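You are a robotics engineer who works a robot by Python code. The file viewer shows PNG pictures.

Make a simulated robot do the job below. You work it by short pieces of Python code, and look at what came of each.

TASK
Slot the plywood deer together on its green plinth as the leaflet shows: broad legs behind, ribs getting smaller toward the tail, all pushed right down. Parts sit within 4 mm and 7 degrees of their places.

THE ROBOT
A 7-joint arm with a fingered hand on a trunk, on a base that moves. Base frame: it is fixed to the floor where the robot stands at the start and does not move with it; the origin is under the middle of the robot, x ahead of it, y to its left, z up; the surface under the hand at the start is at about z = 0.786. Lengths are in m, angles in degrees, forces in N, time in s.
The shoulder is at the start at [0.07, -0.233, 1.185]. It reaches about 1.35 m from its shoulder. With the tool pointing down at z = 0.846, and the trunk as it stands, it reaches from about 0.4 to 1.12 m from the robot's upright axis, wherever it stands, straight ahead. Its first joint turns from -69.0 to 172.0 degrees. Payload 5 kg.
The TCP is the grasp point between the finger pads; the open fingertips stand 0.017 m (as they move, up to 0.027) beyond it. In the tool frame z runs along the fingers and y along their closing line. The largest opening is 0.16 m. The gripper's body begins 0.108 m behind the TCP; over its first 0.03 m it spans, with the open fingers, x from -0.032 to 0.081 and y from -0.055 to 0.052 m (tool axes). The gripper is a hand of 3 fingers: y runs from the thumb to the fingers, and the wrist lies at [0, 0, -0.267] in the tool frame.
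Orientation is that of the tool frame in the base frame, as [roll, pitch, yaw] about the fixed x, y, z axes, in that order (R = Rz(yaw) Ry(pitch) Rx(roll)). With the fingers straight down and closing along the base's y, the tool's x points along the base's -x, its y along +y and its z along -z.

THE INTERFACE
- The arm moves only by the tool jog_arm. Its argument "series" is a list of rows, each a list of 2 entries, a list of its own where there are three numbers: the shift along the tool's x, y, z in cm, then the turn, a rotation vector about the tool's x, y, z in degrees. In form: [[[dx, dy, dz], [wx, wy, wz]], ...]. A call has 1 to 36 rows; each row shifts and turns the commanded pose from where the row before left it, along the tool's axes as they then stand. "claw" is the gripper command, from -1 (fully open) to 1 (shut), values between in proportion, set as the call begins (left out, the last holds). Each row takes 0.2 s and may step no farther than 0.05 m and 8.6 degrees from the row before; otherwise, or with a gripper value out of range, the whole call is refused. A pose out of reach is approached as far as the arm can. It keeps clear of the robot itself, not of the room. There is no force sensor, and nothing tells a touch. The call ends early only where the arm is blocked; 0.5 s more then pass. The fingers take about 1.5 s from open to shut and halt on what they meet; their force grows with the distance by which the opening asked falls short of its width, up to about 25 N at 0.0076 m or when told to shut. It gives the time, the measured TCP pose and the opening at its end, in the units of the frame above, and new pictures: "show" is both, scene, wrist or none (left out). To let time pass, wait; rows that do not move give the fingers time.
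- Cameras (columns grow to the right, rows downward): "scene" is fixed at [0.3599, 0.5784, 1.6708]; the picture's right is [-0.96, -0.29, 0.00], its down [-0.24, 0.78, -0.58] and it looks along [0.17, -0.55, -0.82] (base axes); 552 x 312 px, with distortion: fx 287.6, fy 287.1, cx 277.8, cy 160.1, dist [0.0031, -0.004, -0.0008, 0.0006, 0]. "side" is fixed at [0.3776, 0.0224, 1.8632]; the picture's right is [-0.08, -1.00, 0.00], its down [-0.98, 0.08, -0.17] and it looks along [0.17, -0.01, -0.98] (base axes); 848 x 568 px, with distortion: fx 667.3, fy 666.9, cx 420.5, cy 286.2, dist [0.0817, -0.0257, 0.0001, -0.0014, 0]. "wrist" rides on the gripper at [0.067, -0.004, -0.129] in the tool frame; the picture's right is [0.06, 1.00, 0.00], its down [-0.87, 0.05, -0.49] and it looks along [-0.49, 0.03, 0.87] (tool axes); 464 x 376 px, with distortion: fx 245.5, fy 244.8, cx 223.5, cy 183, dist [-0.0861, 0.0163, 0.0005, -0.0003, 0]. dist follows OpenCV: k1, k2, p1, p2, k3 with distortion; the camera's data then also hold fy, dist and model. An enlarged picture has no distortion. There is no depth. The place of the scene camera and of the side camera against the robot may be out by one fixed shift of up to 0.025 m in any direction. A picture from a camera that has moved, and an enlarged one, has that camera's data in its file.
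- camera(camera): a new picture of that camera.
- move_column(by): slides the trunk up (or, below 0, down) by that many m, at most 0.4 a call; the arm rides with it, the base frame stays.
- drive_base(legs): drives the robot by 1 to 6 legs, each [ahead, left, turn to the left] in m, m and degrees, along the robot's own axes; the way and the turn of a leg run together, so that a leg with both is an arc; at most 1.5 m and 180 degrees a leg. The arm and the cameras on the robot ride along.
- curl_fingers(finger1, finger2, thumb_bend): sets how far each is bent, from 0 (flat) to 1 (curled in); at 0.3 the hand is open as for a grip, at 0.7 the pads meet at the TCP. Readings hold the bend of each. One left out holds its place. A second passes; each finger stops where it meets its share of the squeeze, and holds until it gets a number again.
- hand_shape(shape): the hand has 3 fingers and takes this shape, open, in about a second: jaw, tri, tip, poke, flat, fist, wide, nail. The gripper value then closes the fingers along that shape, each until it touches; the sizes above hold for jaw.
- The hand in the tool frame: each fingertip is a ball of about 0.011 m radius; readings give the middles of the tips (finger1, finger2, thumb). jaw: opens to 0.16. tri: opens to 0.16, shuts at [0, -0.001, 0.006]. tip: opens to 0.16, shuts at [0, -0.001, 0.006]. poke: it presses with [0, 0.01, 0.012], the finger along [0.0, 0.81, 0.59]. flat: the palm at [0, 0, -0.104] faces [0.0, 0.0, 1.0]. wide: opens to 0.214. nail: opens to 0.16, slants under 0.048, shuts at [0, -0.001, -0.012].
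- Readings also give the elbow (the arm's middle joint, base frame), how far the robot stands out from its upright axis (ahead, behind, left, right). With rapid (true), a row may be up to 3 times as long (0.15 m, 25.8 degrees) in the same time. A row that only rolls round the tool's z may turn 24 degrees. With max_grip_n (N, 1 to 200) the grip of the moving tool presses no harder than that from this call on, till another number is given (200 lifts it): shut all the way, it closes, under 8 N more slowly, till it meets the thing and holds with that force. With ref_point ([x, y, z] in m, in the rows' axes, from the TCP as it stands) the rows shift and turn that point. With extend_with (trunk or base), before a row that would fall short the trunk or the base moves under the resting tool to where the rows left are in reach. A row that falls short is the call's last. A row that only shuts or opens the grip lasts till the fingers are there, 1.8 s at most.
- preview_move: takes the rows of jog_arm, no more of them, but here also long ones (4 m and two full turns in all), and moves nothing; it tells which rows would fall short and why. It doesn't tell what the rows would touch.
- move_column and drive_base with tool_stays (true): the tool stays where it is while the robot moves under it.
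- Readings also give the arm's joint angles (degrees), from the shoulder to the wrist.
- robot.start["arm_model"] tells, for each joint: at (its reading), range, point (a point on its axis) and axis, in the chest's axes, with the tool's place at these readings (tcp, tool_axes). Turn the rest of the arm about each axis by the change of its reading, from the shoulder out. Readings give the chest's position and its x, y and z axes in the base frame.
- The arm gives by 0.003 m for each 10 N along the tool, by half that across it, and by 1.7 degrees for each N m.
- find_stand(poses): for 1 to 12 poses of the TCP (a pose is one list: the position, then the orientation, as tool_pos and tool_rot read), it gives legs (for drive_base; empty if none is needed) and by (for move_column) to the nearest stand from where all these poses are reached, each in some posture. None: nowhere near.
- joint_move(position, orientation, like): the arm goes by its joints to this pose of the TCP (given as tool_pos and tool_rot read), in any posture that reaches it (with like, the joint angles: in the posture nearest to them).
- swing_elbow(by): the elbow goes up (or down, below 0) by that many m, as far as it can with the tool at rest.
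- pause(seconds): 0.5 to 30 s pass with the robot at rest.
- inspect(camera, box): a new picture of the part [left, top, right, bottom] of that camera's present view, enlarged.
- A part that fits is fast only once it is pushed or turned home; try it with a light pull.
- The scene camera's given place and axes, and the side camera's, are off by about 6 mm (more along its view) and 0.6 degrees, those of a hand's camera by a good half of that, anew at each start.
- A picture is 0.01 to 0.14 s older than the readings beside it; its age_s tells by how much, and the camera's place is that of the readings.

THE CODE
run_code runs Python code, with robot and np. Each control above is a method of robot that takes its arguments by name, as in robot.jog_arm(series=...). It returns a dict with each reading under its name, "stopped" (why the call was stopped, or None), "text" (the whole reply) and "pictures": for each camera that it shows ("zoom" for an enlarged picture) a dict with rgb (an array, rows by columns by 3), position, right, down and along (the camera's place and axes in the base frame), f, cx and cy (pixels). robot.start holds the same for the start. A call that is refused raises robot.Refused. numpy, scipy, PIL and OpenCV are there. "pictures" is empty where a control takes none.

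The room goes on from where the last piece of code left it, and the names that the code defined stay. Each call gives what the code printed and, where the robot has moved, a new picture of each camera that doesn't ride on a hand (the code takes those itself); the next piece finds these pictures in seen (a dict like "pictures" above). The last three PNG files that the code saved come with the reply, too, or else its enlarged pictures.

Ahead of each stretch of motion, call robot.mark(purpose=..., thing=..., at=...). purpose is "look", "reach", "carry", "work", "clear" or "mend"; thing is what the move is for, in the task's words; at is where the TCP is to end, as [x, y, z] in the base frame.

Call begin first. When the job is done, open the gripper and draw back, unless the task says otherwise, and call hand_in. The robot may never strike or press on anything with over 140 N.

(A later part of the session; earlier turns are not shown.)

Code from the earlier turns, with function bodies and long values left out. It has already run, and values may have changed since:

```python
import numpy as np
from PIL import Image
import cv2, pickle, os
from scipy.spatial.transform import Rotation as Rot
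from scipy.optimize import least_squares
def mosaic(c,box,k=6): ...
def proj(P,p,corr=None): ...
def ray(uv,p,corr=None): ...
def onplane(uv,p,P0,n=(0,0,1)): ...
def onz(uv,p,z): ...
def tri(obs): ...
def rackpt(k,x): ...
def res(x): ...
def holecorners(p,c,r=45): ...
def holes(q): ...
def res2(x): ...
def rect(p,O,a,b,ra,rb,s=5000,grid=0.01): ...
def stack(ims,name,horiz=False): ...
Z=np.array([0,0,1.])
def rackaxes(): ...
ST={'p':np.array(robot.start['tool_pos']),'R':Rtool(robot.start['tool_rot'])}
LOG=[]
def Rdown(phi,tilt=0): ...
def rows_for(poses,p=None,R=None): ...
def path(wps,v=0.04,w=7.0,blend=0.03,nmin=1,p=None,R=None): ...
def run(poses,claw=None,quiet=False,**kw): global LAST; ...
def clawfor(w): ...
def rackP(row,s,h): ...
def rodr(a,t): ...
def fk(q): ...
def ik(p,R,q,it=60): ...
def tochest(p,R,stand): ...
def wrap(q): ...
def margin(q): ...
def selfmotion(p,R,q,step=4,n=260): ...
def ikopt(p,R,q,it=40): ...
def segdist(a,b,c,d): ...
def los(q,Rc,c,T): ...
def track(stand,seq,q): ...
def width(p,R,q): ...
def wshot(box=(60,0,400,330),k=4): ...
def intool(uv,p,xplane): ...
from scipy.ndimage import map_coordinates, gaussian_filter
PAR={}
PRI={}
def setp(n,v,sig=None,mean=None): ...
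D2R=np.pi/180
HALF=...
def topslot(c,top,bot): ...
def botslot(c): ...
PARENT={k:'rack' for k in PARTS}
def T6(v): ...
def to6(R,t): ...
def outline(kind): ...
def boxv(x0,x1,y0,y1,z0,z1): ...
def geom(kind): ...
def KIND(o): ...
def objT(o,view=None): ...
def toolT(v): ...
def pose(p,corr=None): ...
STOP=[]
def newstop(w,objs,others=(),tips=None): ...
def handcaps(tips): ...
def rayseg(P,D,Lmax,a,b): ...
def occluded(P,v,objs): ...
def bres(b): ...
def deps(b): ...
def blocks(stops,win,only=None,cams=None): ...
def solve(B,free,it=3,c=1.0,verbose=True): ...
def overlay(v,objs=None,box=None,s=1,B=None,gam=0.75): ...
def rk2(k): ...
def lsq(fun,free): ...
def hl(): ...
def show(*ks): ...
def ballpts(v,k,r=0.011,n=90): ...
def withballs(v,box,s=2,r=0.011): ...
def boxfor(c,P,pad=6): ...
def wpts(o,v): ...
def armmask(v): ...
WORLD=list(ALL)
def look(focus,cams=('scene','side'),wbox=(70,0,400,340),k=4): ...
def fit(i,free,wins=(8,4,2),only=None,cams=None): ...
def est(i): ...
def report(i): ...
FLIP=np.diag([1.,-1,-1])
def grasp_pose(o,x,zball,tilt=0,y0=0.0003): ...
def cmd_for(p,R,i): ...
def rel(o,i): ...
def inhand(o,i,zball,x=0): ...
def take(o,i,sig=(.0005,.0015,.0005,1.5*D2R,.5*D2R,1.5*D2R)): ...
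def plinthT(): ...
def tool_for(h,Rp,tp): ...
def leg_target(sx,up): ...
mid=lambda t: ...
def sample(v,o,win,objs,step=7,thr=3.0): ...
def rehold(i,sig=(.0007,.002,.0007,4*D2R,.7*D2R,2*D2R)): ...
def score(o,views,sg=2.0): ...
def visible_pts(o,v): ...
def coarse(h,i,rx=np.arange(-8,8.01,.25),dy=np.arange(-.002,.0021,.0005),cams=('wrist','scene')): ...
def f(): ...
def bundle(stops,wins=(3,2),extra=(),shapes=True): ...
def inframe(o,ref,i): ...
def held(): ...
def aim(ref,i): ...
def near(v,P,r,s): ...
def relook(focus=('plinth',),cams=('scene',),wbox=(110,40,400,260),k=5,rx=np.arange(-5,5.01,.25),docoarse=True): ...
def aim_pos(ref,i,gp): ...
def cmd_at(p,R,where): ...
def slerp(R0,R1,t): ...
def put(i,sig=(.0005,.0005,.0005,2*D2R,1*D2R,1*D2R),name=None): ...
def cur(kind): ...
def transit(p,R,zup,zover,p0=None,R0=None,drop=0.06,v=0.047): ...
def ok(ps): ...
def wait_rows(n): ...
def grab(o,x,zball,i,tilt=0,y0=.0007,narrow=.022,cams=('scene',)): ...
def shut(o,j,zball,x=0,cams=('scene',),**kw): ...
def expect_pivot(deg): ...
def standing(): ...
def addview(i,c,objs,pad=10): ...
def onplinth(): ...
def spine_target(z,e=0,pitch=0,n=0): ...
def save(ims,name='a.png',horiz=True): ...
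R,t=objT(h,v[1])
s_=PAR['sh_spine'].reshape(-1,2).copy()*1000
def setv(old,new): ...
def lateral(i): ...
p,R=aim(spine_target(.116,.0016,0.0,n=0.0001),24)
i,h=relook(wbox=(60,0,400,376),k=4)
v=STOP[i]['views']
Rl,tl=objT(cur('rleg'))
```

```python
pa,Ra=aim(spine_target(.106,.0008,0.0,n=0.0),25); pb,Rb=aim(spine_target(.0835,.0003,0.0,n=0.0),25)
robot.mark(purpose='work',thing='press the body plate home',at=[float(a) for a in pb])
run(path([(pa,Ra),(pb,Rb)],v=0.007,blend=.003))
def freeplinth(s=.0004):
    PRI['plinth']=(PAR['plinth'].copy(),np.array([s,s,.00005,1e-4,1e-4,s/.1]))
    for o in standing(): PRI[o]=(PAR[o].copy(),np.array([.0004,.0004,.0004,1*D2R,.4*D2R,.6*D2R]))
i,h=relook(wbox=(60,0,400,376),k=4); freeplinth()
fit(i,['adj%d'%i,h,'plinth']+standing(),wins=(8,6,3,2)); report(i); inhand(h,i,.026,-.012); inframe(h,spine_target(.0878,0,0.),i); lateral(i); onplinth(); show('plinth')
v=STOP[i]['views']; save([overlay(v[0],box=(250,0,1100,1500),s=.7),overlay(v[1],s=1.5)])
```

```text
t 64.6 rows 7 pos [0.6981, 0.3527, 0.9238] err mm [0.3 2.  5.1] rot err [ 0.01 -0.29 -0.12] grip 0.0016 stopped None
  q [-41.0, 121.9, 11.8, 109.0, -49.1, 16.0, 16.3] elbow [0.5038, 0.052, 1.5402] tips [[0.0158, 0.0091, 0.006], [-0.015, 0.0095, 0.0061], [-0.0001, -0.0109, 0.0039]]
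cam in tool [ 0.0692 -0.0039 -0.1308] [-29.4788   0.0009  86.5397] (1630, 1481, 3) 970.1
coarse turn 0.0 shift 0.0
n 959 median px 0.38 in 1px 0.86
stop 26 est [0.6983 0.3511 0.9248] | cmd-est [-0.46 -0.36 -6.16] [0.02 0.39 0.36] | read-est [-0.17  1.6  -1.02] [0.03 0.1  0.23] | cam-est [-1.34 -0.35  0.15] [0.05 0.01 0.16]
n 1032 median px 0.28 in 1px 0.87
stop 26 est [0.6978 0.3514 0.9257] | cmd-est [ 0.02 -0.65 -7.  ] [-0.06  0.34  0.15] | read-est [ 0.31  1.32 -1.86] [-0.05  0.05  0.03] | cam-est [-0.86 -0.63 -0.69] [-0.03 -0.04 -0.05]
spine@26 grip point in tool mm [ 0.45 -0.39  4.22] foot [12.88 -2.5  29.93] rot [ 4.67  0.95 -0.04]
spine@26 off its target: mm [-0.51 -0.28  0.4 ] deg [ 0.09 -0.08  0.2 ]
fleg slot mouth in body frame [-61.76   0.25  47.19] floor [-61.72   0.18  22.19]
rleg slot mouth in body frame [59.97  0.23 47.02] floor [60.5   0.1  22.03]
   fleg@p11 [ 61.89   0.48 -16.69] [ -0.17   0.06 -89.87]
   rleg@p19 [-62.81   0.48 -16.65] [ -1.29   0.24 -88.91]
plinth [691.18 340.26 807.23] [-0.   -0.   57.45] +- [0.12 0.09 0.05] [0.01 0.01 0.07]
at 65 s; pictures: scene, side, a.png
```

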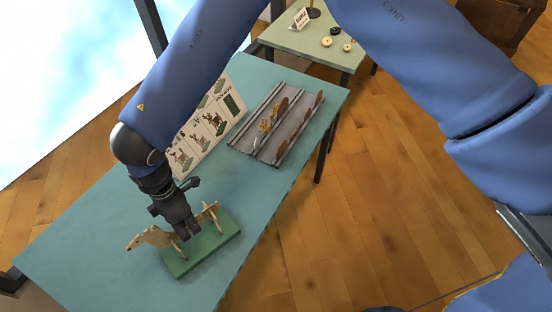

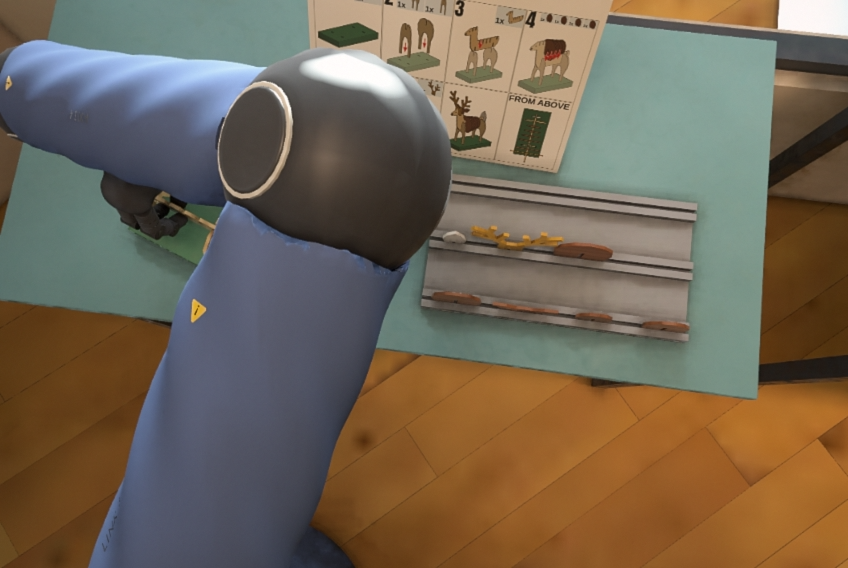

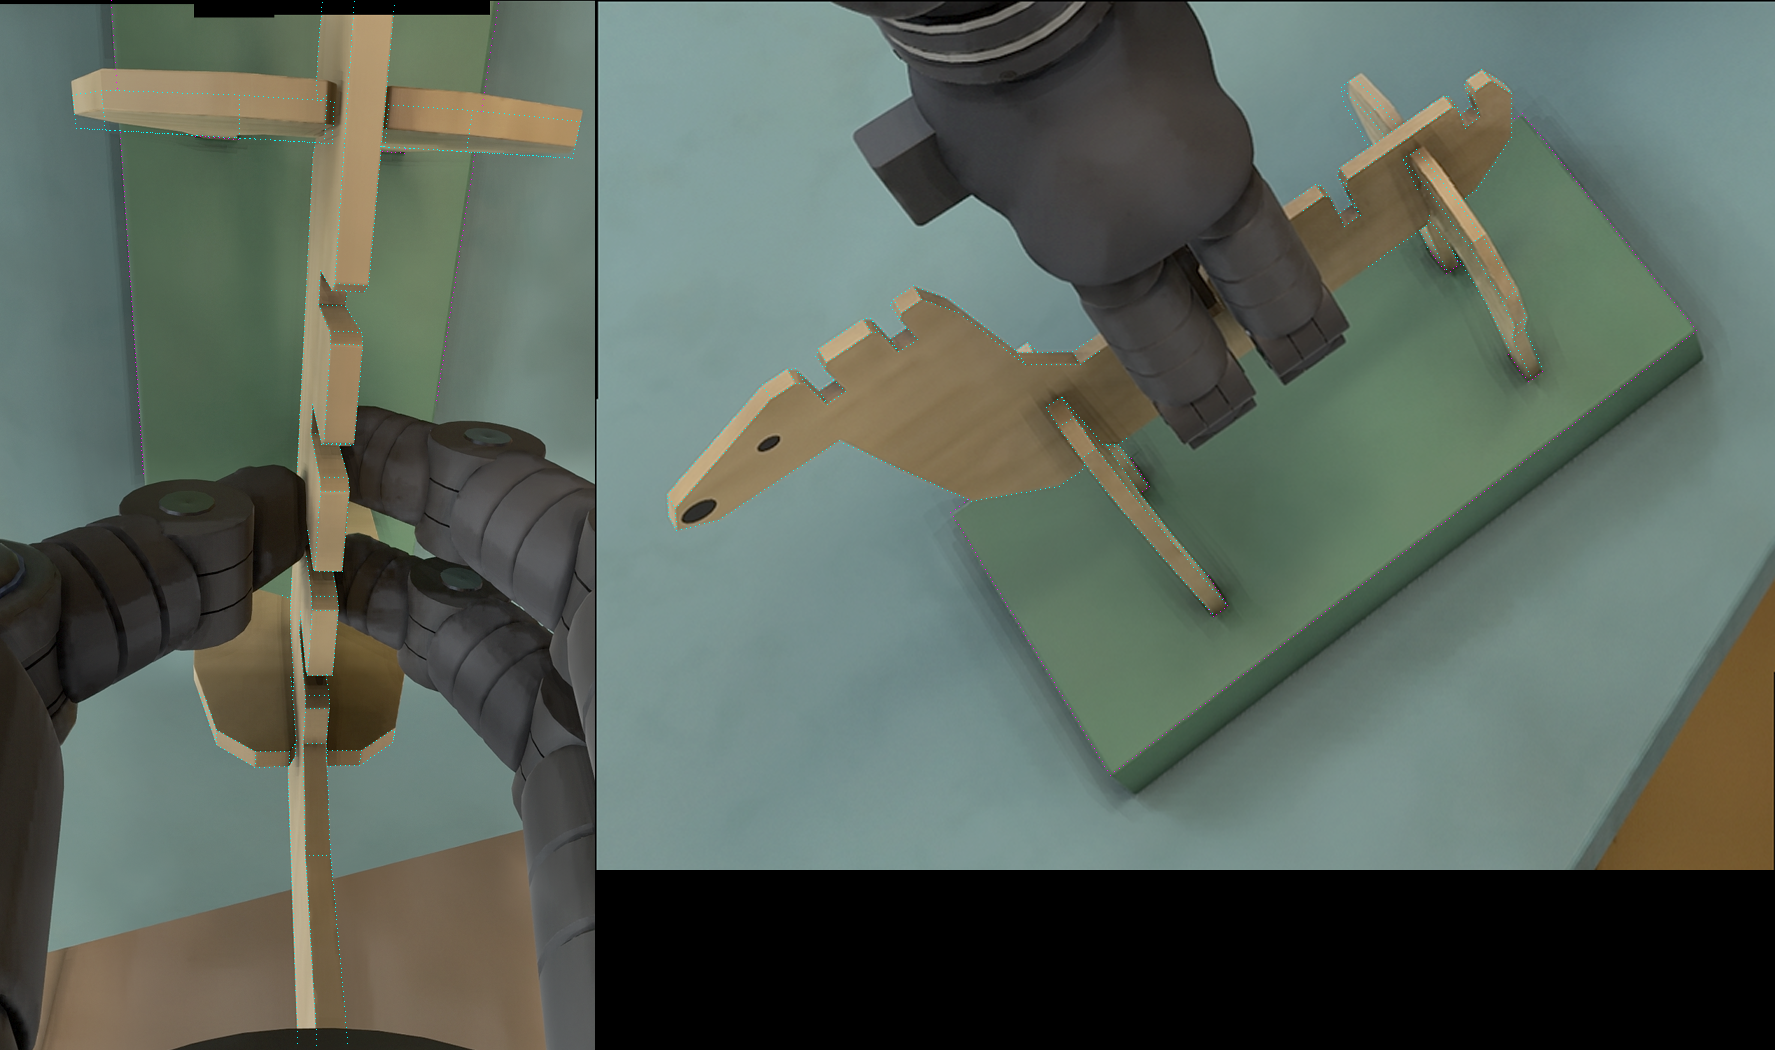

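```python
for L in LOG: print(L[2]['grip_width'],np.array(L[2]['fingertips'])[:,1:].ravel()) if L[2]['grip_width']>.01 else None
def tray(uv,v):
    t,d=ray(uv,v); R,tt=toolT(v); return R.T@(t-tt),R.T@d
def sym(a,b,x0=0):
    (t1,d1),(t2,d2)=a,b
    f=lambda q:np.r_[np.cross(np.array([x0+q[0],q[1],q[2]])-t1,d1),np.cross(np.array([-x0-q[0],q[1],q[2]])-t2,d2)]
    s=least_squares(f,[.014,0,0]); return np.round(s.x*1000,1),round(np.abs(s.fun).max()*1000,1)
w5=STOP[5]['views'][0]; c14=STOP[14]['views'][1]; sc=lambda u,v:((u-564+.5)/2-.5,(v+.5)/2-.5)
print('thumb j2',sym(tray((522,741),w5),tray(sc(1038,168),c14)),'j1',sym(tray((188,848),w5),tray(sc(973,57),c14)))
print('finger j2',sym(tray((953,648),w5),tray(sc(1172,256),c14),.015),'j1',sym(tray((1228,781),w5),tray(sc(1223,181),c14),.015))
Rt,tt=toolT(c14)
save([rect(c14,tt+Rt[:,0]*x,Rt[:,1],-Rt[:,2],(-.08,.08),(-.03,.1),s=5000,grid=.005) for x in(-.015,0)])
c10=STOP[10]['views'][1]; Rt,tt=toolT(c10)
rect(STOP[15]['views'][1],toolT(STOP[15]['views'][1])[1],Rt[:,1],-Rt[:,2],(-.08,.08),(-.03,.1),s=5000,grid=.005).save('b.png')
```

```text
0.04 [ 0.0303  0.0058  0.0304  0.0055 -0.0315  0.0051]
0.0173 [ 0.0164  0.0047  0.0157  0.0055 -0.0154  0.0018]
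0.0334 [ 0.0256  0.0057  0.0263  0.0064 -0.0284  0.005 ]
0.0216 [ 0.0197  0.0062  0.0205  0.0045 -0.02    0.0037]
0.0335 [ 0.0258  0.0065  0.0259  0.0061 -0.0282  0.004 ]
0.0228 [ 0.019   0.0059  0.0198  0.0052 -0.0199  0.0038]
thumb j2 (array([ 12.3, -24.6, -14.5]), np.float64(1.0)) j1 (array([ 15.6, -49.5, -50.8]), np.float64(0.9))
finger j2 (array([10.3, 31.5, -9.2]), np.float64(0.4)) j1 (array([ 12.2,  48.2, -47.7]), np.float64(0.1))
at 65 s; pictures: a.png, b.png
```

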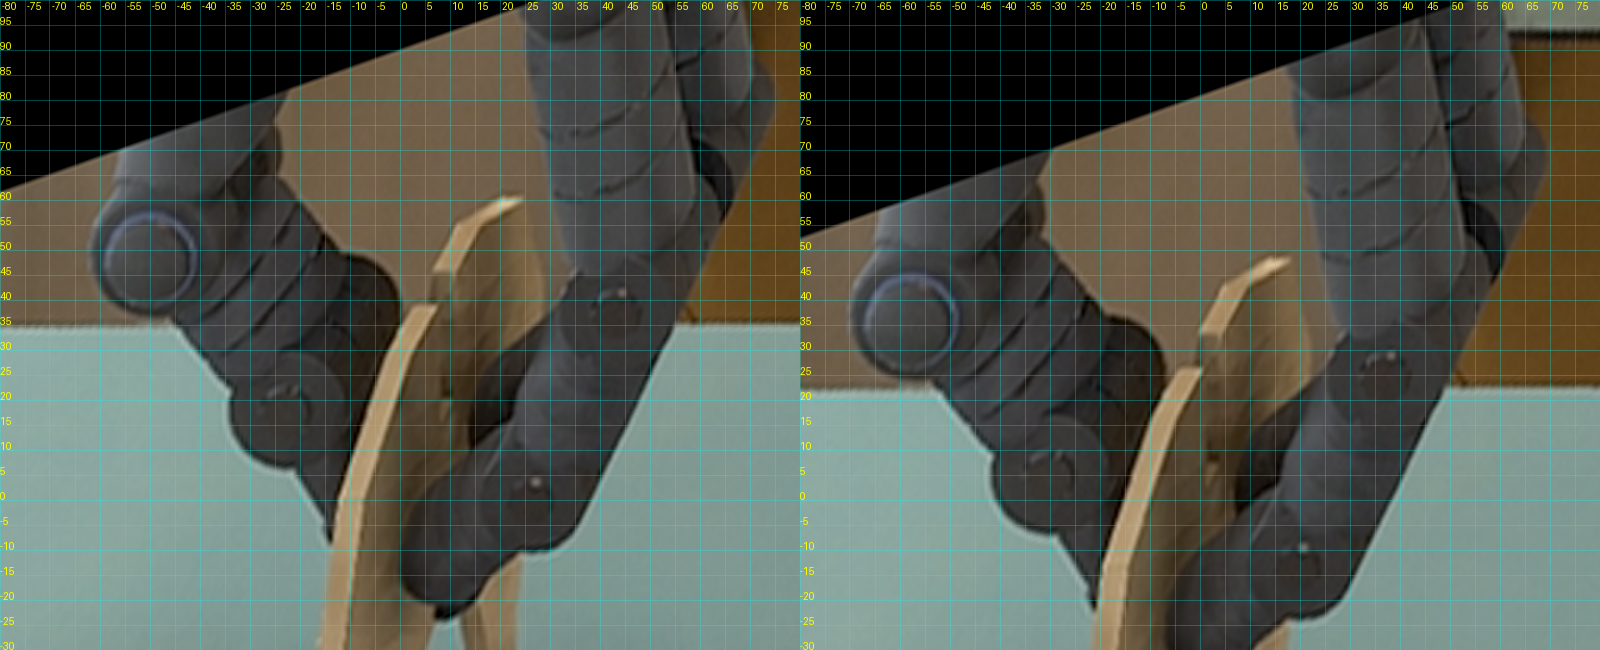

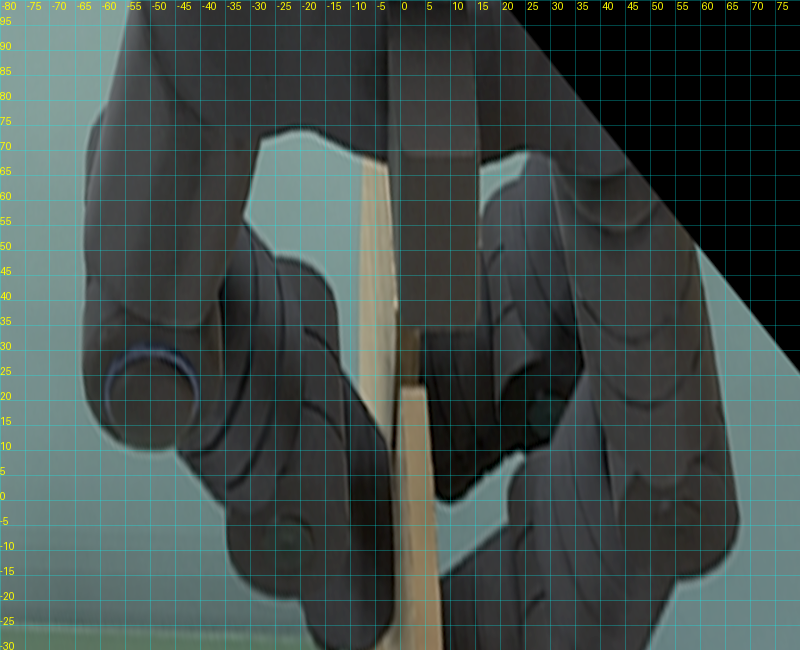

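```python
from scipy.ndimage import distance_transform_edt as edt
def handspheres(ty):
    """spheres (tool frame) of the hand with the tips' middles ty from the closing line"""
    u=(ty-.0105)/(.031-.0105); L=lambda a,b:(np.array(a)*(1-u)+np.array(b)*u)/1000; S=[];N=[]
    for nm,x,sg,P,r,hw in[('f1',.015,1,[L((10.4,6),(30.3,5.7)),L((31.5,-10),(46.8,-18)),L((48.2,-47.7),(59.7,-55)),L((35,-112),(35,-112))],[10.35,10.6,11.8,12.5],[11.5,13]),
                          ('f2',-.015,1,[L((10.4,6),(30.3,5.7)),L((31.5,-10),(46.8,-18)),L((48.2,-47.7),(59.7,-55)),L((35,-112),(35,-112))],[10.35,10.6,11.8,12.5],[11.5,13]),
                          ('th',0,-1,[L((10.6,3.8),(31.5,5)),L((24.5,-16),(40,-20)),L((49.5,-50),(63,-55)),L((35,-110),(35,-110))],[11.5,12,13,14],[13,16.5])]:
        Q=np.array([(x,sg*a,b) for a,b in P])
        for j in range(3):
            for t in np.linspace(0,1,10): S.append(np.r_[Q[j]*(1-t)+Q[j+1]*t,(r[j]*(1-t)+r[j+1]*t)/1000]); N.append(nm+'L%d'%j+('tip' if j==0 and t==0 else ''))
        for j in(1,2):
            for sx in(-1,1):
                for a in np.linspace(0,2*np.pi,10,endpoint=False): S.append(np.r_[Q[j]+np.array([sx*(hw[j-1]-2.5),(r[j]-2.5)*np.cos(a),(r[j]-2.5)*np.sin(a)])/1000,.0025]); N.append(nm+'J%d'%j)
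        for dx in(-.003,.003): S.append(np.r_[Q[0]+([dx,.001,.0087] if sg>0 else [dx,-.005,.009]),.0035]); N.append(nm+'nail')
    for x in np.linspace(-.025,.025,4):
        for y in np.linspace(-.045,.045,7): S.append([x,y,-.114,.010]); N.append('palm')
    for x,z in[(-.045,-.112),(-.035,-.112),(.07,-.12),(.06,-.13)]: S.append([x,0,z,.013]); N.append('cam')
    return np.array(S),N
_SDF={}
def sdf(kind):
    if kind not in _SDF:
        ol=outline(kind); o0=ol.min(0)-.05; m=np.zeros(np.ceil((ol.max(0)-o0+.05)*5e3).astype(int)[::-1]+1,np.uint8); cv2.fillPoly(m,[np.round((ol-o0)*5e3).astype(np.int32)],1)
        _SDF[kind]=(o0,(edt(1-m)-edt(m))/5e3)
    return _SDF[kind]
def sd2(kind,xz):
    o0,D=sdf(kind); ij=(np.atleast_2d(xz)-o0)*5e3; return map_coordinates(D,[ij[:,1],ij[:,0]],order=1,mode='nearest')
def clear(p,R,ty,things):
    S,N=handspheres(ty); C=p+S[:,:3]@R.T; out=[]
    for kind,(Ro,to) in things.items():
        q=(C-to)@Ro; d=np.hypot(np.maximum(sd2(kind,q[:,[0,2]]),0),np.maximum(np.abs(q[:,1])-.00245,0))-S[:,3]; k=d.argmin(); out.append((round(float(d[k])*1000,1),kind,N[k]))
    return sorted(out)
SLOT={'r1':(-.036,.030,.0543),'r2':(-.012,.030,.0543),'r3':(.012,.030,.0542),'r4':(.036,.030,.0541),'tail':(.082,.0379,.054),'ears':(-.0798,.1185,.1346),'antl':(-.1008,.1166,.1347)}
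def slottop(kind): return outline(kind)[len(HALF[kind])-1,1]
RXS=Rot.from_euler('z',90,degrees=True).as_matrix()   # cross plate in the body's frame
def seat(kind,up=0,SP=None):
    Rs,ts=SP if SP is not None else objT(cur('spine'),STOP[-1]['views'][0]); x,zb,_=SLOT[kind]
    return Rs@RXS,ts+Rs@np.array([x,0,zb-slottop(kind)+up])
def grip_in_part(x,z,tilt,pivot=2.5):
    Rt=FLIP@Rot.from_euler('y',tilt,degrees=True).as_matrix()@Rot.from_euler('x',-pivot,degrees=True).as_matrix()
    return Rt,np.array([x,0,z])-Rt@np.array([0,.0003,.005])
SP=spine_target(.0878); R_,t_=plinthT()
base={'spine':SP,'fleg':leg_target(1,-.017),'rleg':leg_target(-1,-.017)}
print(seat('r1',0,SP)[0].T@R_[:,0], 'tilt sign check: tool z in part frame',grip_in_part(0,0,-25,0)[0][:,2])
ORDER=['r4','r3','r2','r1','ears','tail','antl']
def study(kind,x,z,tilt):
    things=dict(base); things.update({k:seat(k,0,SP) for k in ORDER[:ORDER.index(kind)]})
    Rg,tg=grip_in_part(x,z,tilt); tips=np.array([(.015,0,.006),(-.015,0,.006),(0,0,.0038)])@Rg.T+tg; ins=-sd2(kind,tips[:,[0,2]])*1000
    for up in np.arange(0,.05,.0005):
        Rp,tp=seat(kind,up,SP); c=min(clear(tp+Rp@tg,Rp@Rg,ty,things)[0] for ty in(.0105,.0165))
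        if c[0]>=1: break
    eng=(SLOT[kind][2]-SLOT[kind][1]-up)*1000
    print(kind,(x,z,tilt),'inside',np.round(ins,1),'short',round(up*1000,1),'bridge in',round(eng,1),clear(tp+Rp@tg,Rp@Rg,.0165,things)[:3])
for a in[('r4',0,.050,0),('r4',.008,.047,-20),('r3',0,.062,0),('r3',.008,.059,-20),('r3',.011,.057,-25),('r2',.008,.070,-20),('r2',.012,.069,-25),('r1',.012,.080,-20),('r1',.014,.080,-25),('r1',.016,.078,-28),('ears',0,.0277,0),('tail',0,.0295,0),('tail',.003,.039,-45),('antl',0,.034,0)]: study(*a)
```

```text
[-0.  1. -0.] tilt sign check: tool z in part frame [-0.4226  0.     -0.9063]
r4 (0, 0.05, 0) inside [ 4.8  4.9 10. ] short 17.5 bridge in 6.6 [(1.0, 'spine', 'thnail'), (9.1, 'rleg', 'f2nail'), (50.8, 'fleg', 'thL1')]
r4 (0.008, 0.047, -20) inside [ 3.6  8.3 10.3] short 19.0 bridge in 5.1 [(1.0, 'spine', 'thnail'), (5.1, 'rleg', 'f1nail'), (52.3, 'fleg', 'thL1')]
r3 (0, 0.062, 0) inside [5.8 5.8 8.7] short 12.0 bridge in 12.2 [(1.1, 'r4', 'f2nail'), (2.2, 'spine', 'thnail'), (26.9, 'rleg', 'f2L0')]
r3 (0.008, 0.059, -20) inside [6.  7.1 9.6] short 15.5 bridge in 8.7 [(1.0, 'r4', 'f1nail'), (4.1, 'spine', 'thnail'), (24.4, 'rleg', 'f1L0')]
r3 (0.011, 0.057, -25) inside [ 6.2  8.7 10.3] short 16.0 bridge in 8.2 [(1.0, 'r4', 'f1nail'), (3.5, 'spine', 'thnail'), (23.4, 'rleg', 'f1L0')]
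r2 (0.008, 0.07, -20) inside [7.8 6.6 9.1] short 17.5 bridge in 6.8 [(1.0, 'r3', 'f1nail'), (4.9, 'spine', 'thJ2'), (21.9, 'r4', 'f1L0')]
r2 (0.012, 0.069, -25) inside [6.8 7.4 9.1] short 17.0 bridge in 7.3 [(1.0, 'r3', 'f1nail'), (10.6, 'spine', 'thnail'), (21.8, 'r4', 'f1L0')]
r1 (0.012, 0.08, -20) inside [7.2 8.2 8.8] short 37.0 bridge in -12.7 [(1.2, 'spine', 'thJ1'), (18.2, 'r2', 'f1nail'), (35.0, 'r3', 'f1nail')]
r1 (0.014, 0.08, -25) inside [7.  7.6 8.3] short 16.0 bridge in 8.3 [(1.0, 'r2', 'f1nail'), (2.5, 'spine', 'thnail'), (20.2, 'fleg', 'thnail')]
r1 (0.016, 0.078, -28) inside [7.6 8.3 9.8] short 17.0 bridge in 7.3 [(1.0, 'r2', 'f1nail'), (3.8, 'spine', 'thnail'), (19.4, 'fleg', 'thnail')]
ears (0, 0.0277, 0) inside [5.4 5.4 4.7] short 15.0 bridge in 1.1 [(1.6, 'spine', 'thL0tip'), (38.4, 'fleg', 'f1L2'), (39.9, 'r1', 'f2L2')]
tail (0, 0.0295, 0) inside [ 3.8  3.8 15.4] short 16.0 bridge in 0.1 [(1.4, 'spine', 'thnail'), (8.2, 'rleg', 'thnail'), (14.4, 'r4', 'thL0')]
tail (0.003, 0.039, -45) inside [ 6.   4.3 11.4] short 11.0 bridge in 5.1 [(4.3, 'spine', 'f1L0tip'), (13.4, 'rleg', 'thnail'), (16.6, 'r4', 'thL0')]
antl (0, 0.034, 0) inside [5.3 5.1 4.5] short 18.0 bridge in 0.1 [(1.4, 'ears', 'f1nail'), (8.1, 'spine', 'thL0tip'), (37.8, 'fleg', 'f2L2')]
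at 65 s; pictures: none, as the robot has not moved
```

```python
put(26,sig=(.002,.0005,.0005,1*D2R,.5*D2R,.5*D2R))
PAR[cur('rleg')]=np.array([-.062,0,-.017,-.15*D2R,0,-np.pi/2]); PAR[cur('fleg')]=np.array([.062,0,-.017,0,0,-np.pi/2])
GRIP={'r4':(0,.050,0),'r3':(0,.062,0),'r2':(.012,.069,-25),'r1':(.015,.079,-26),'ears':(0,.0277,0),'tail':(0,.0295,0),'antl':(0,.034,0)}
def survey(i,wins=(10,6,4,2)):
    a=addview(i,'side',['plinth']+standing()); b=addview(i,'scene',['plinth']+standing()); freeplinth()
    for o in standing(): PRI[o]=(PAR[o].copy(),np.array([.0015,.001,.001,1.5*D2R,1*D2R,1.5*D2R]))
    for w in wins:
        B=[x for v in(a,b) for o in ['plinth']+standing() for x in [sample(v,o,w,STOP[i]['objs'])] if x is not None]
        for x in B: x['E']=geom(KIND(x['o']))[1]
        solve(B,['plinth']+standing(),c=max(.7,w/3),it=2,verbose=(w==wins[-1]))
    show('plinth'); onplinth(); return a,b
def goto_part(kind,name,pre,zup,zover,opening=.032,above=.014):
    x,z,tilt=GRIP[kind]; g,Rg=grasp_pose(kind,x,z+.0007,tilt,y0=.0003); p,R=cmd_at(g+Z*above,Rg,'rack')
    ps=pre+transit(p,R,zup,zover,p0=pre[-1][0] if pre else None,R0=pre[-1][1] if pre else None)
    print(np.round(np.array([a for a,_ in ps]),3).T); assert ok(ps)
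    robot.mark(purpose='reach',thing=name,at=[float(a) for a in g])
    run(ps,claw=clawfor(opening))
    i=look([kind],cams=('scene',)); fit(i,['adj%d'%i],only=['rack']+[o for o in WORLD if PARENT[o]=='rack']); report(i); inhand(kind,i,z,x); return i
i=goto_part('r4','smallest rib',[(ST['p']+Z*.003,ST['R']),(ST['p']+Z*.006,ST['R'])],1.04,0.99)
a,b=survey(i); v=STOP[i]['views']; save([withballs(v[0],(300,200,900,1100),s=.8),overlay(a,s=.7),overlay(b,s=1)])
```

```text
[[ 0.698  0.698  0.698  0.698  0.694  0.681  0.667  0.654  0.64   0.627  0.613  0.599  0.586  0.572  0.559  0.545  0.531  0.518  0.505  0.499  0.499  0.499
   0.499]
 [ 0.351  0.351  0.351  0.351  0.338  0.298  0.256  0.214  0.171  0.129  0.087  0.044  0.002 -0.04  -0.082 -0.125 -0.167 -0.209 -0.25  -0.268 -0.268 -0.268
  -0.268]
 [ 0.922  0.925  0.942  0.978  1.019  1.032  1.032  1.029  1.026  1.022  1.019  1.015  1.012  1.008  1.005  1.002  0.998  0.995  0.984  0.946  0.901  0.871
   0.857]]
t 69.8 rows 23 pos [0.4964, -0.268, 0.8562] err mm [-2.6  0.3 -0.3] rot err [ 0.13 -0.3  -0.28] grip 0.032 stopped None
  q [21.3, 121.1, -90.6, 99.4, -22.0, 19.9, -50.8] elbow [0.2568, -0.154, 1.5734] tips [[0.015, 0.0255, 0.0059], [-0.0153, 0.0257, 0.006], [-0.0001, -0.0268, 0.0037]]
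cam in tool [ 0.0667 -0.0055 -0.1296] [-29.4933   0.1372  86.3284] (1463, 1431, 3) 969.3
n 1041 median px 0.28 in 1px 0.9
stop 27 est [ 0.4975 -0.2683  0.8564] | cmd-est [1.48 0.02 0.18] [-0.16  0.16  0.11] | read-est [-1.07  0.29 -0.16] [-0.02 -0.14 -0.17] | cam-est [-0.08  0.34 -0.14] [ 0.07 -0.09 -0.03]
r4 grip point in tool mm [ 0.02 -1.2  18.42] foot [ 0.18 -1.09 68.42] rot [-0.13  0.19 -0.11]
n 1543 median px 0.24 in 1px 0.92
plinth [691.46 340.19 807.24] [-0.  -0.  57.7] +- [0.04 0.05 0.05] [0.01 0.01 0.03]
   fleg@p11 [ 61.88   0.25 -17.18] [ -0.08   0.04 -90.11]
   rleg@p19 [-62.04   0.63 -17.21] [  0.1    0.11 -90.05]
   spine@p26 [-0.03  0.36 87.82] [  -0.02   -0.08 -180.01]
at 70 s; pictures: scene, side, a.png
```

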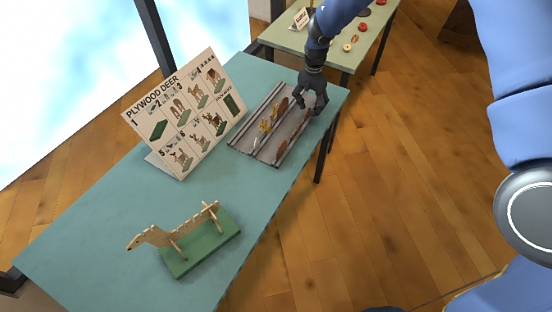

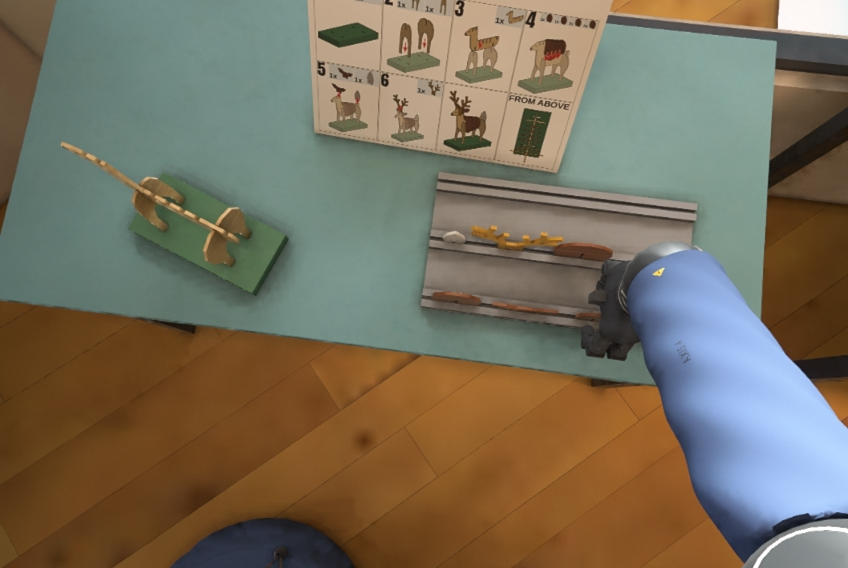

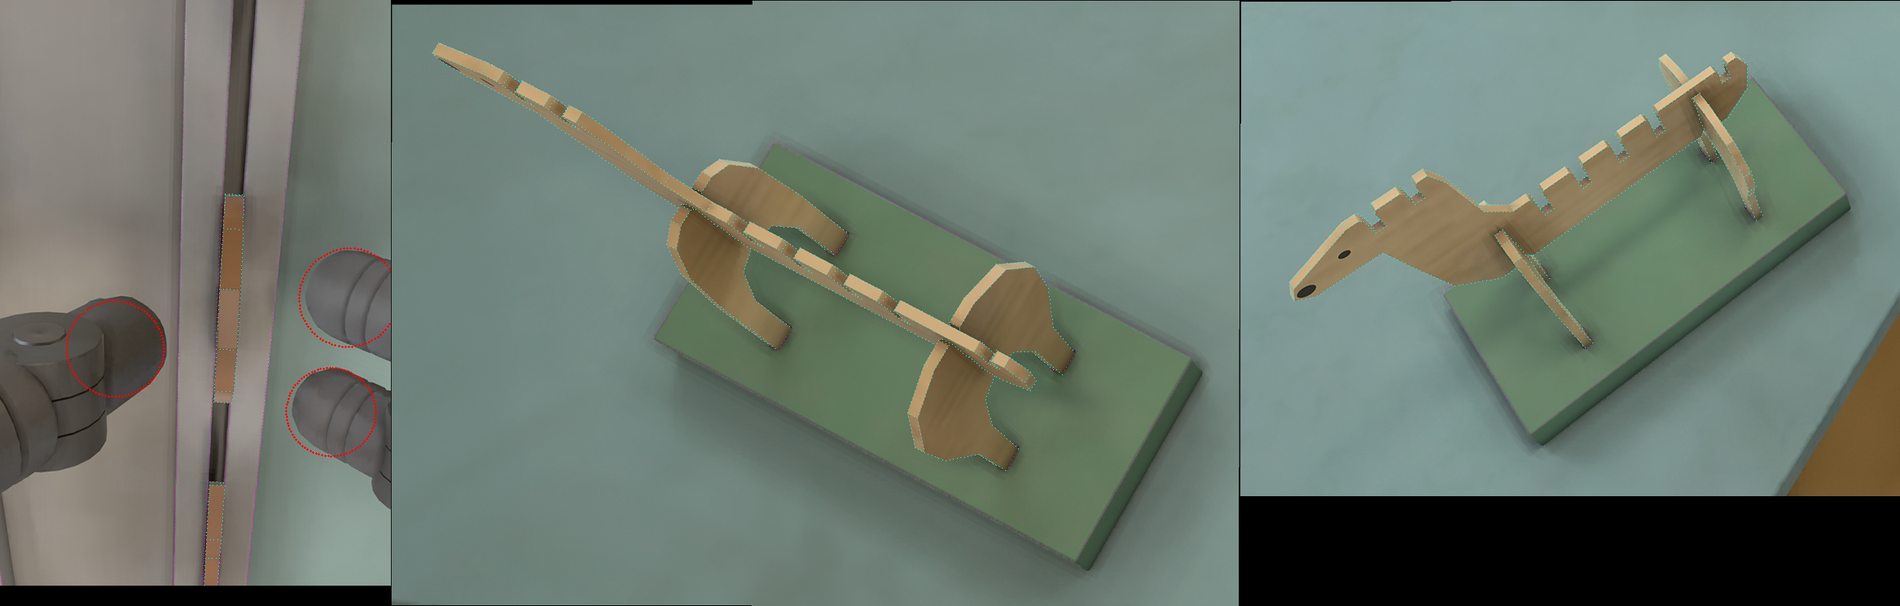

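```python
def pick(kind,i):
    x,z,tilt=GRIP[kind]; j=grab(kind,x,z+.0007,i,tilt,y0=.0003)
    t,M=rel(kind,j); gp=t+M@FLIP@np.array([x,0,z]); assert abs(gp[1]-.0003)<.0013,gp
    return shut(kind,j,z,x)
def entry(kind): return SLOT[kind][2]+.003-(SLOT[kind][1]-slottop(kind))   # 'up' at which the part's bottom is level with the body's top
def carry(kind,name,pivot,zup,zover,hover=.008):
    h=expect_pivot(pivot); p,R=cmd_at(*tool_for(h,*seat(kind,entry(kind)+hover)),'plinth')
    p0=ST['p']; R0=ST['R']; up=np.r_[p0[:2],zup]; ov=np.r_[p[:2],max(zover,p[2]+.03)]
    ps=path([(up,R0),(up+(ov-up)*.75+Z*.01,slerp(R0,R,.85)),(ov,R),(p,R)],v=0.046,blend=0.04)
    print(np.round(np.array([a for a,_ in ps]),3).T); assert ok(ps)
    robot.mark(purpose='carry',thing=name,at=[float(a) for a in p-Z*(entry(kind)+hover-.016)])
    run(ps); return check(kind)
def check(kind,docoarse=True,wbox=(40,0,420,330),rx=np.arange(-6,6.01,.25)):
    i=look([held(),'plinth']+standing(),cams=('scene',),wbox=wbox,k=4); h=rehold(i)
    stat=['plinth']+standing(); fit(i,['adj%d'%i],wins=(10,6,3),only=stat,cams=('wrist',))
    if docoarse: coarse(h,i,rx=rx)
    fit(i,['adj%d'%i,h],wins=(6,4,2)); report(i); x,z,_=GRIP[kind]; inhand(h,i,z,x); inframe(h,seat(kind),i); print('entry at',round(entry(kind)*1000,1))
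    v=STOP[i]['views']; Rs,ts=seat(kind); P=ts+Z*(entry(kind)-.003); save([near(v[0],P,(300,330),1.4),near(v[1],P,(130,130),3.5)]); return i
k,h=pick('r4',27)
i=carry('r4','smallest rib to the slot nearest the tail',2.0,0.97,1.04)
```

```text
t 70.6 rows 2 pos [0.4992, -0.2689, 0.844] err mm [-1.2 -0.3 -0.5] rot err [ 0.29 -0.47 -0.39] grip 0.0211 stopped None
cam in tool [ 0.0659 -0.0051 -0.1301] [-29.5418   0.1534  86.2848] (1408, 1255, 3) 970.1
n 1031 median px 0.29 in 1px 0.89
stop 28 est [ 0.4994 -0.2688  0.8448] | cmd-est [ 1.04  0.29 -0.33] [-0.38  0.19  0.2 ] | read-est [-0.19 -0.05 -0.85] [-0.09 -0.28 -0.19] | cam-est [ 0.53  1.02 -0.26] [ 0.05 -0.22 -0.01]
r4 grip point in tool mm [-0.15  0.78  6.21] foot [ 0.05  0.76 56.91] rot [ 0.02  0.22 -0.09]
t 72.0 rows 1 pos [0.4991, -0.2689, 0.844] err mm [-1.3 -0.3 -0.5] rot err [ 0.31 -0.37 -0.39] grip 0.0015 stopped None
  q [21.3, 120.0, -91.0, 98.7, -21.6, 19.5, -50.6] elbow [0.2637, -0.1585, 1.5649] tips [[0.0157, 0.0112, 0.0057], [-0.0152, 0.011, 0.0064], [-0.0005, -0.0111, 0.0035]]
cam in tool [ 0.0658 -0.005  -0.13  ] [-29.5467   0.0722  86.2926] (1408, 1255, 3) 970.1
coarse turn 0.25 shift 0.0
n 925 median px 0.29 in 1px 0.88
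stop 29 est [ 0.4992 -0.269   0.8451] | cmd-est [ 1.19  0.4  -0.57] [-0.41  0.24  0.19] | read-est [-0.14  0.05 -1.08] [-0.1  -0.13 -0.19] | cam-est [ 0.65  1.16 -0.59] [ 0.03 -0.15 -0.02]
r4@29 grip point in tool mm [-0.12  0.66  6.67] foot [-0.39  0.25 56.67] rot [ 0.47 -0.31 -0.3 ]
[[ 0.5    0.5    0.501  0.511  0.524  0.537  0.55   0.562  0.575  0.588  0.601  0.614  0.627  0.64   0.653  0.666  0.673  0.673]
 [-0.269 -0.269 -0.266 -0.232 -0.19  -0.147 -0.104 -0.061 -0.018  0.025  0.068  0.112  0.155  0.198  0.242  0.285  0.309  0.31 ]
 [ 0.863  0.899  0.944  0.972  0.982  0.989  0.995  1.002  1.008  1.015  1.022  1.028  1.034  1.038  1.041  1.043  1.031  1.015]]
t 76.2 rows 18 pos [0.6729, 0.3093, 1.0183] err mm [ 0.  -0.4  2.9] rot err [ 0.14  0.14 -0.09] grip 0.0016 stopped None
  q [-25.4, 134.4, -5.8, 116.5, -42.3, 20.7, -68.8] elbow [0.4432, 0.093, 1.6739] tips [[0.0138, 0.0102, 0.0058], [-0.0152, 0.011, 0.0064], [-0.0005, -0.0111, 0.0035]]
cam in tool [ 0.0659 -0.0046 -0.1306] [-29.3214  -0.0844  86.2212] (1428, 1648, 3) 965.4
n 605 median px 0.23 in 1px 0.93
coarse turn 0.0 shift 0.0
n 1283 median px 0.21 in 1px 0.94
stop 30 est [0.6729 0.309  1.018 ] | cmd-est [-0.04  0.78 -2.64] [-0.2  -0.06 -0.09] | read-est [-0.01  0.34  0.29] [-0.06  0.08 -0.19] | cam-est [-0.36  1.16  1.08] [ 0.04 -0.07  0.07]
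r4@30 grip point in tool mm [0.43 0.51 5.81] foot [ 0.17 -1.62 55.77] rot [ 2.44 -0.29 -0.67]
r4@30 off its target: mm [ 1.64 -1.09 67.52] deg [0.11 0.15 0.47]
entry at 57.5
at 76 s; pictures: scene, side, a.png
```

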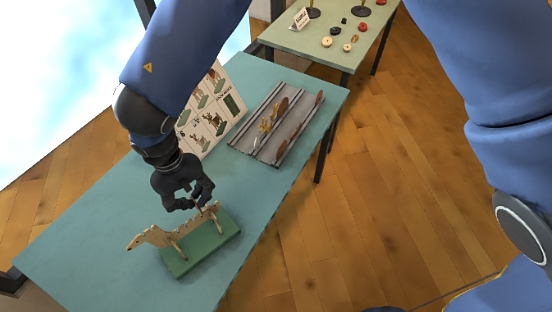

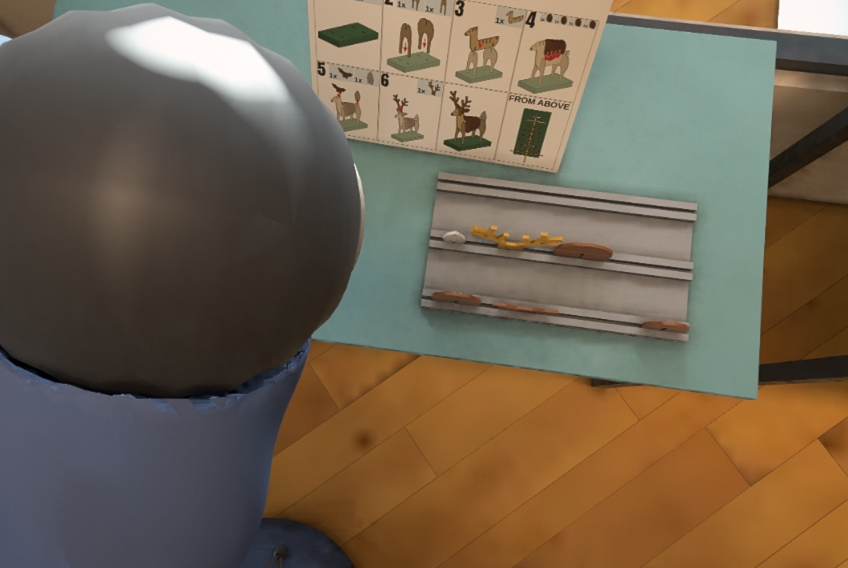

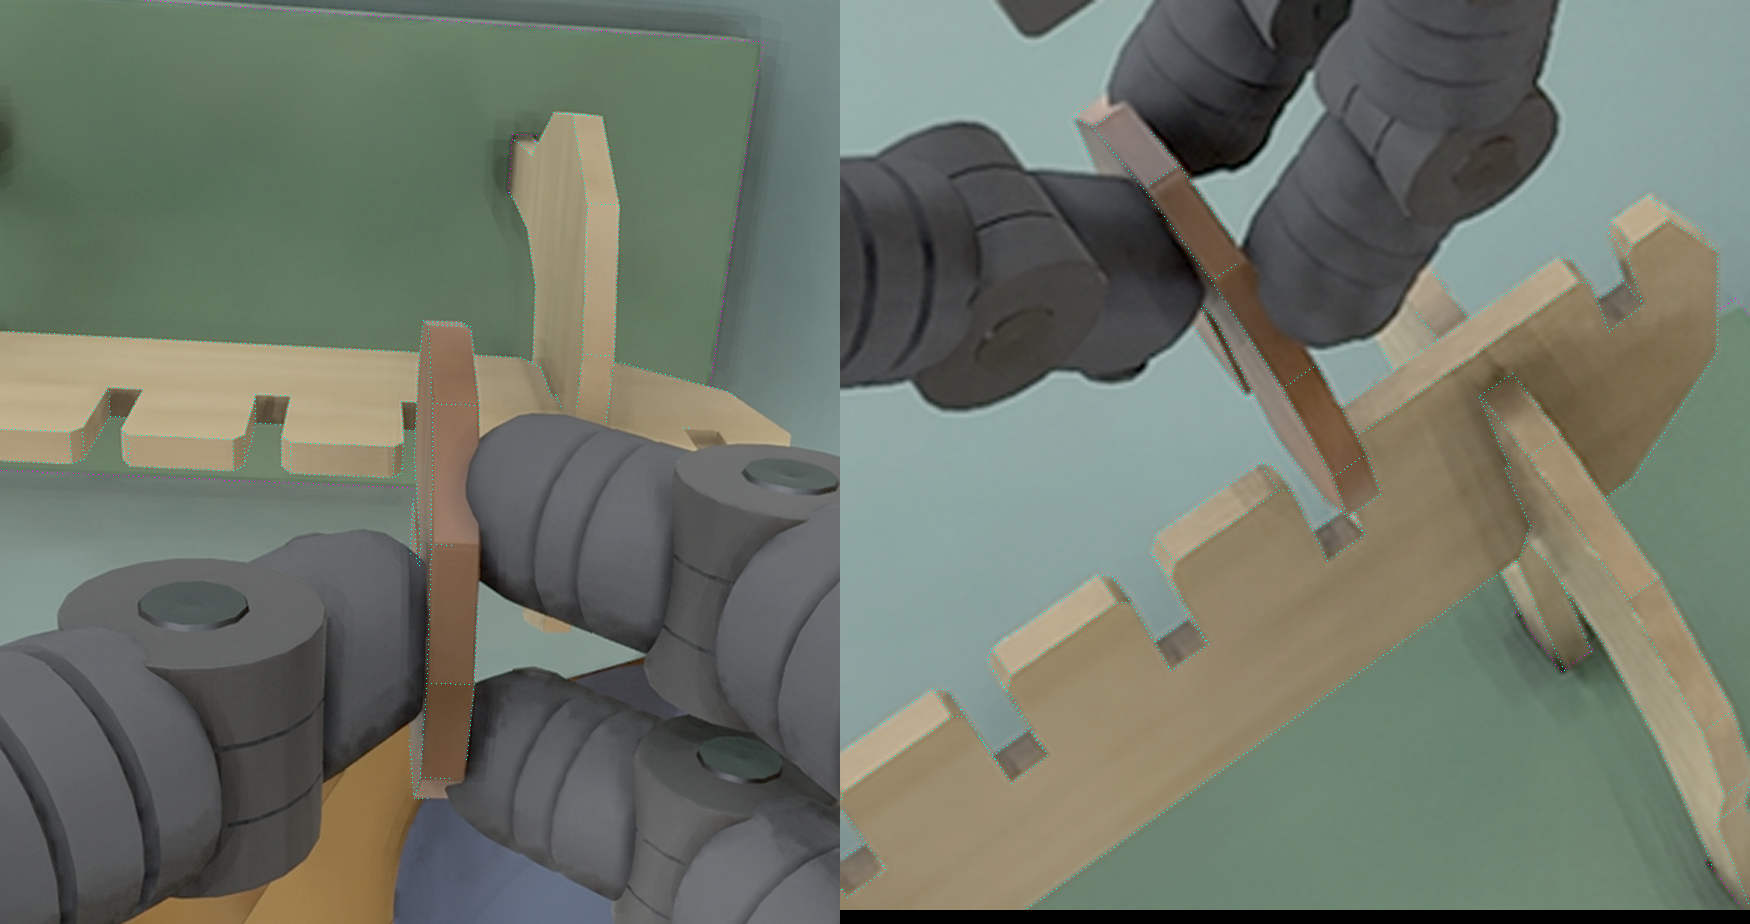

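```python
def down_to(kind,up,i,v=0.006,rot=True,**kw):
    x,z,_=GRIP[kind]
    p,R=aim(seat(kind,up),i) if rot else aim_pos(seat(kind,up),i,np.array([0,0,slottop(kind)]))
    run(path([(p,R)],v=v)); return check(kind,rx=np.arange(-3,3.01,.25),**kw)
i=down_to('r4',entry('r4')+.002,30)
```

```text
t 77.1 rows 2 pos [0.6718, 0.311, 1.0091] err mm [-0.2 -0.7  1.7] rot err [ 0.04 -0.22  0.17] grip 0.0016 stopped None
  q [-26.3, 134.3, -5.4, 116.7, -42.1, 19.5, -68.0] elbow [0.4463, 0.0956, 1.6684] tips [[0.0138, 0.0102, 0.0058], [-0.0152, 0.011, 0.0064], [-0.0005, -0.0111, 0.0035]]
cam in tool [ 0.0659 -0.0028 -0.13  ] [-29.4425  -0.0426  86.6577] (1428, 1648, 3) 965.4
n 615 median px 0.24 in 1px 0.92
coarse turn 0.0 shift 0.0
n 1285 median px 0.23 in 1px 0.95
stop 31 est [0.6718 0.3112 1.0103] | cmd-est [ 0.19  0.51 -2.91] [-0.06  0.38 -0.04] | read-est [-0.01 -0.19 -1.16] [-0.01  0.17  0.14] | cam-est [-1.33 -0.37 -0.83] [ 0.1   0.13 -0.05]
r4@31 grip point in tool mm [0.48 0.51 5.85] foot [ 0.16 -1.62 55.81] rot [ 2.44 -0.35 -0.7 ]
r4@31 off its target: mm [ 0.09  0.21 59.74] deg [ 0.11 -0.39 -0.04]
entry at 57.5
at 77 s; pictures: scene, side, a.png
```

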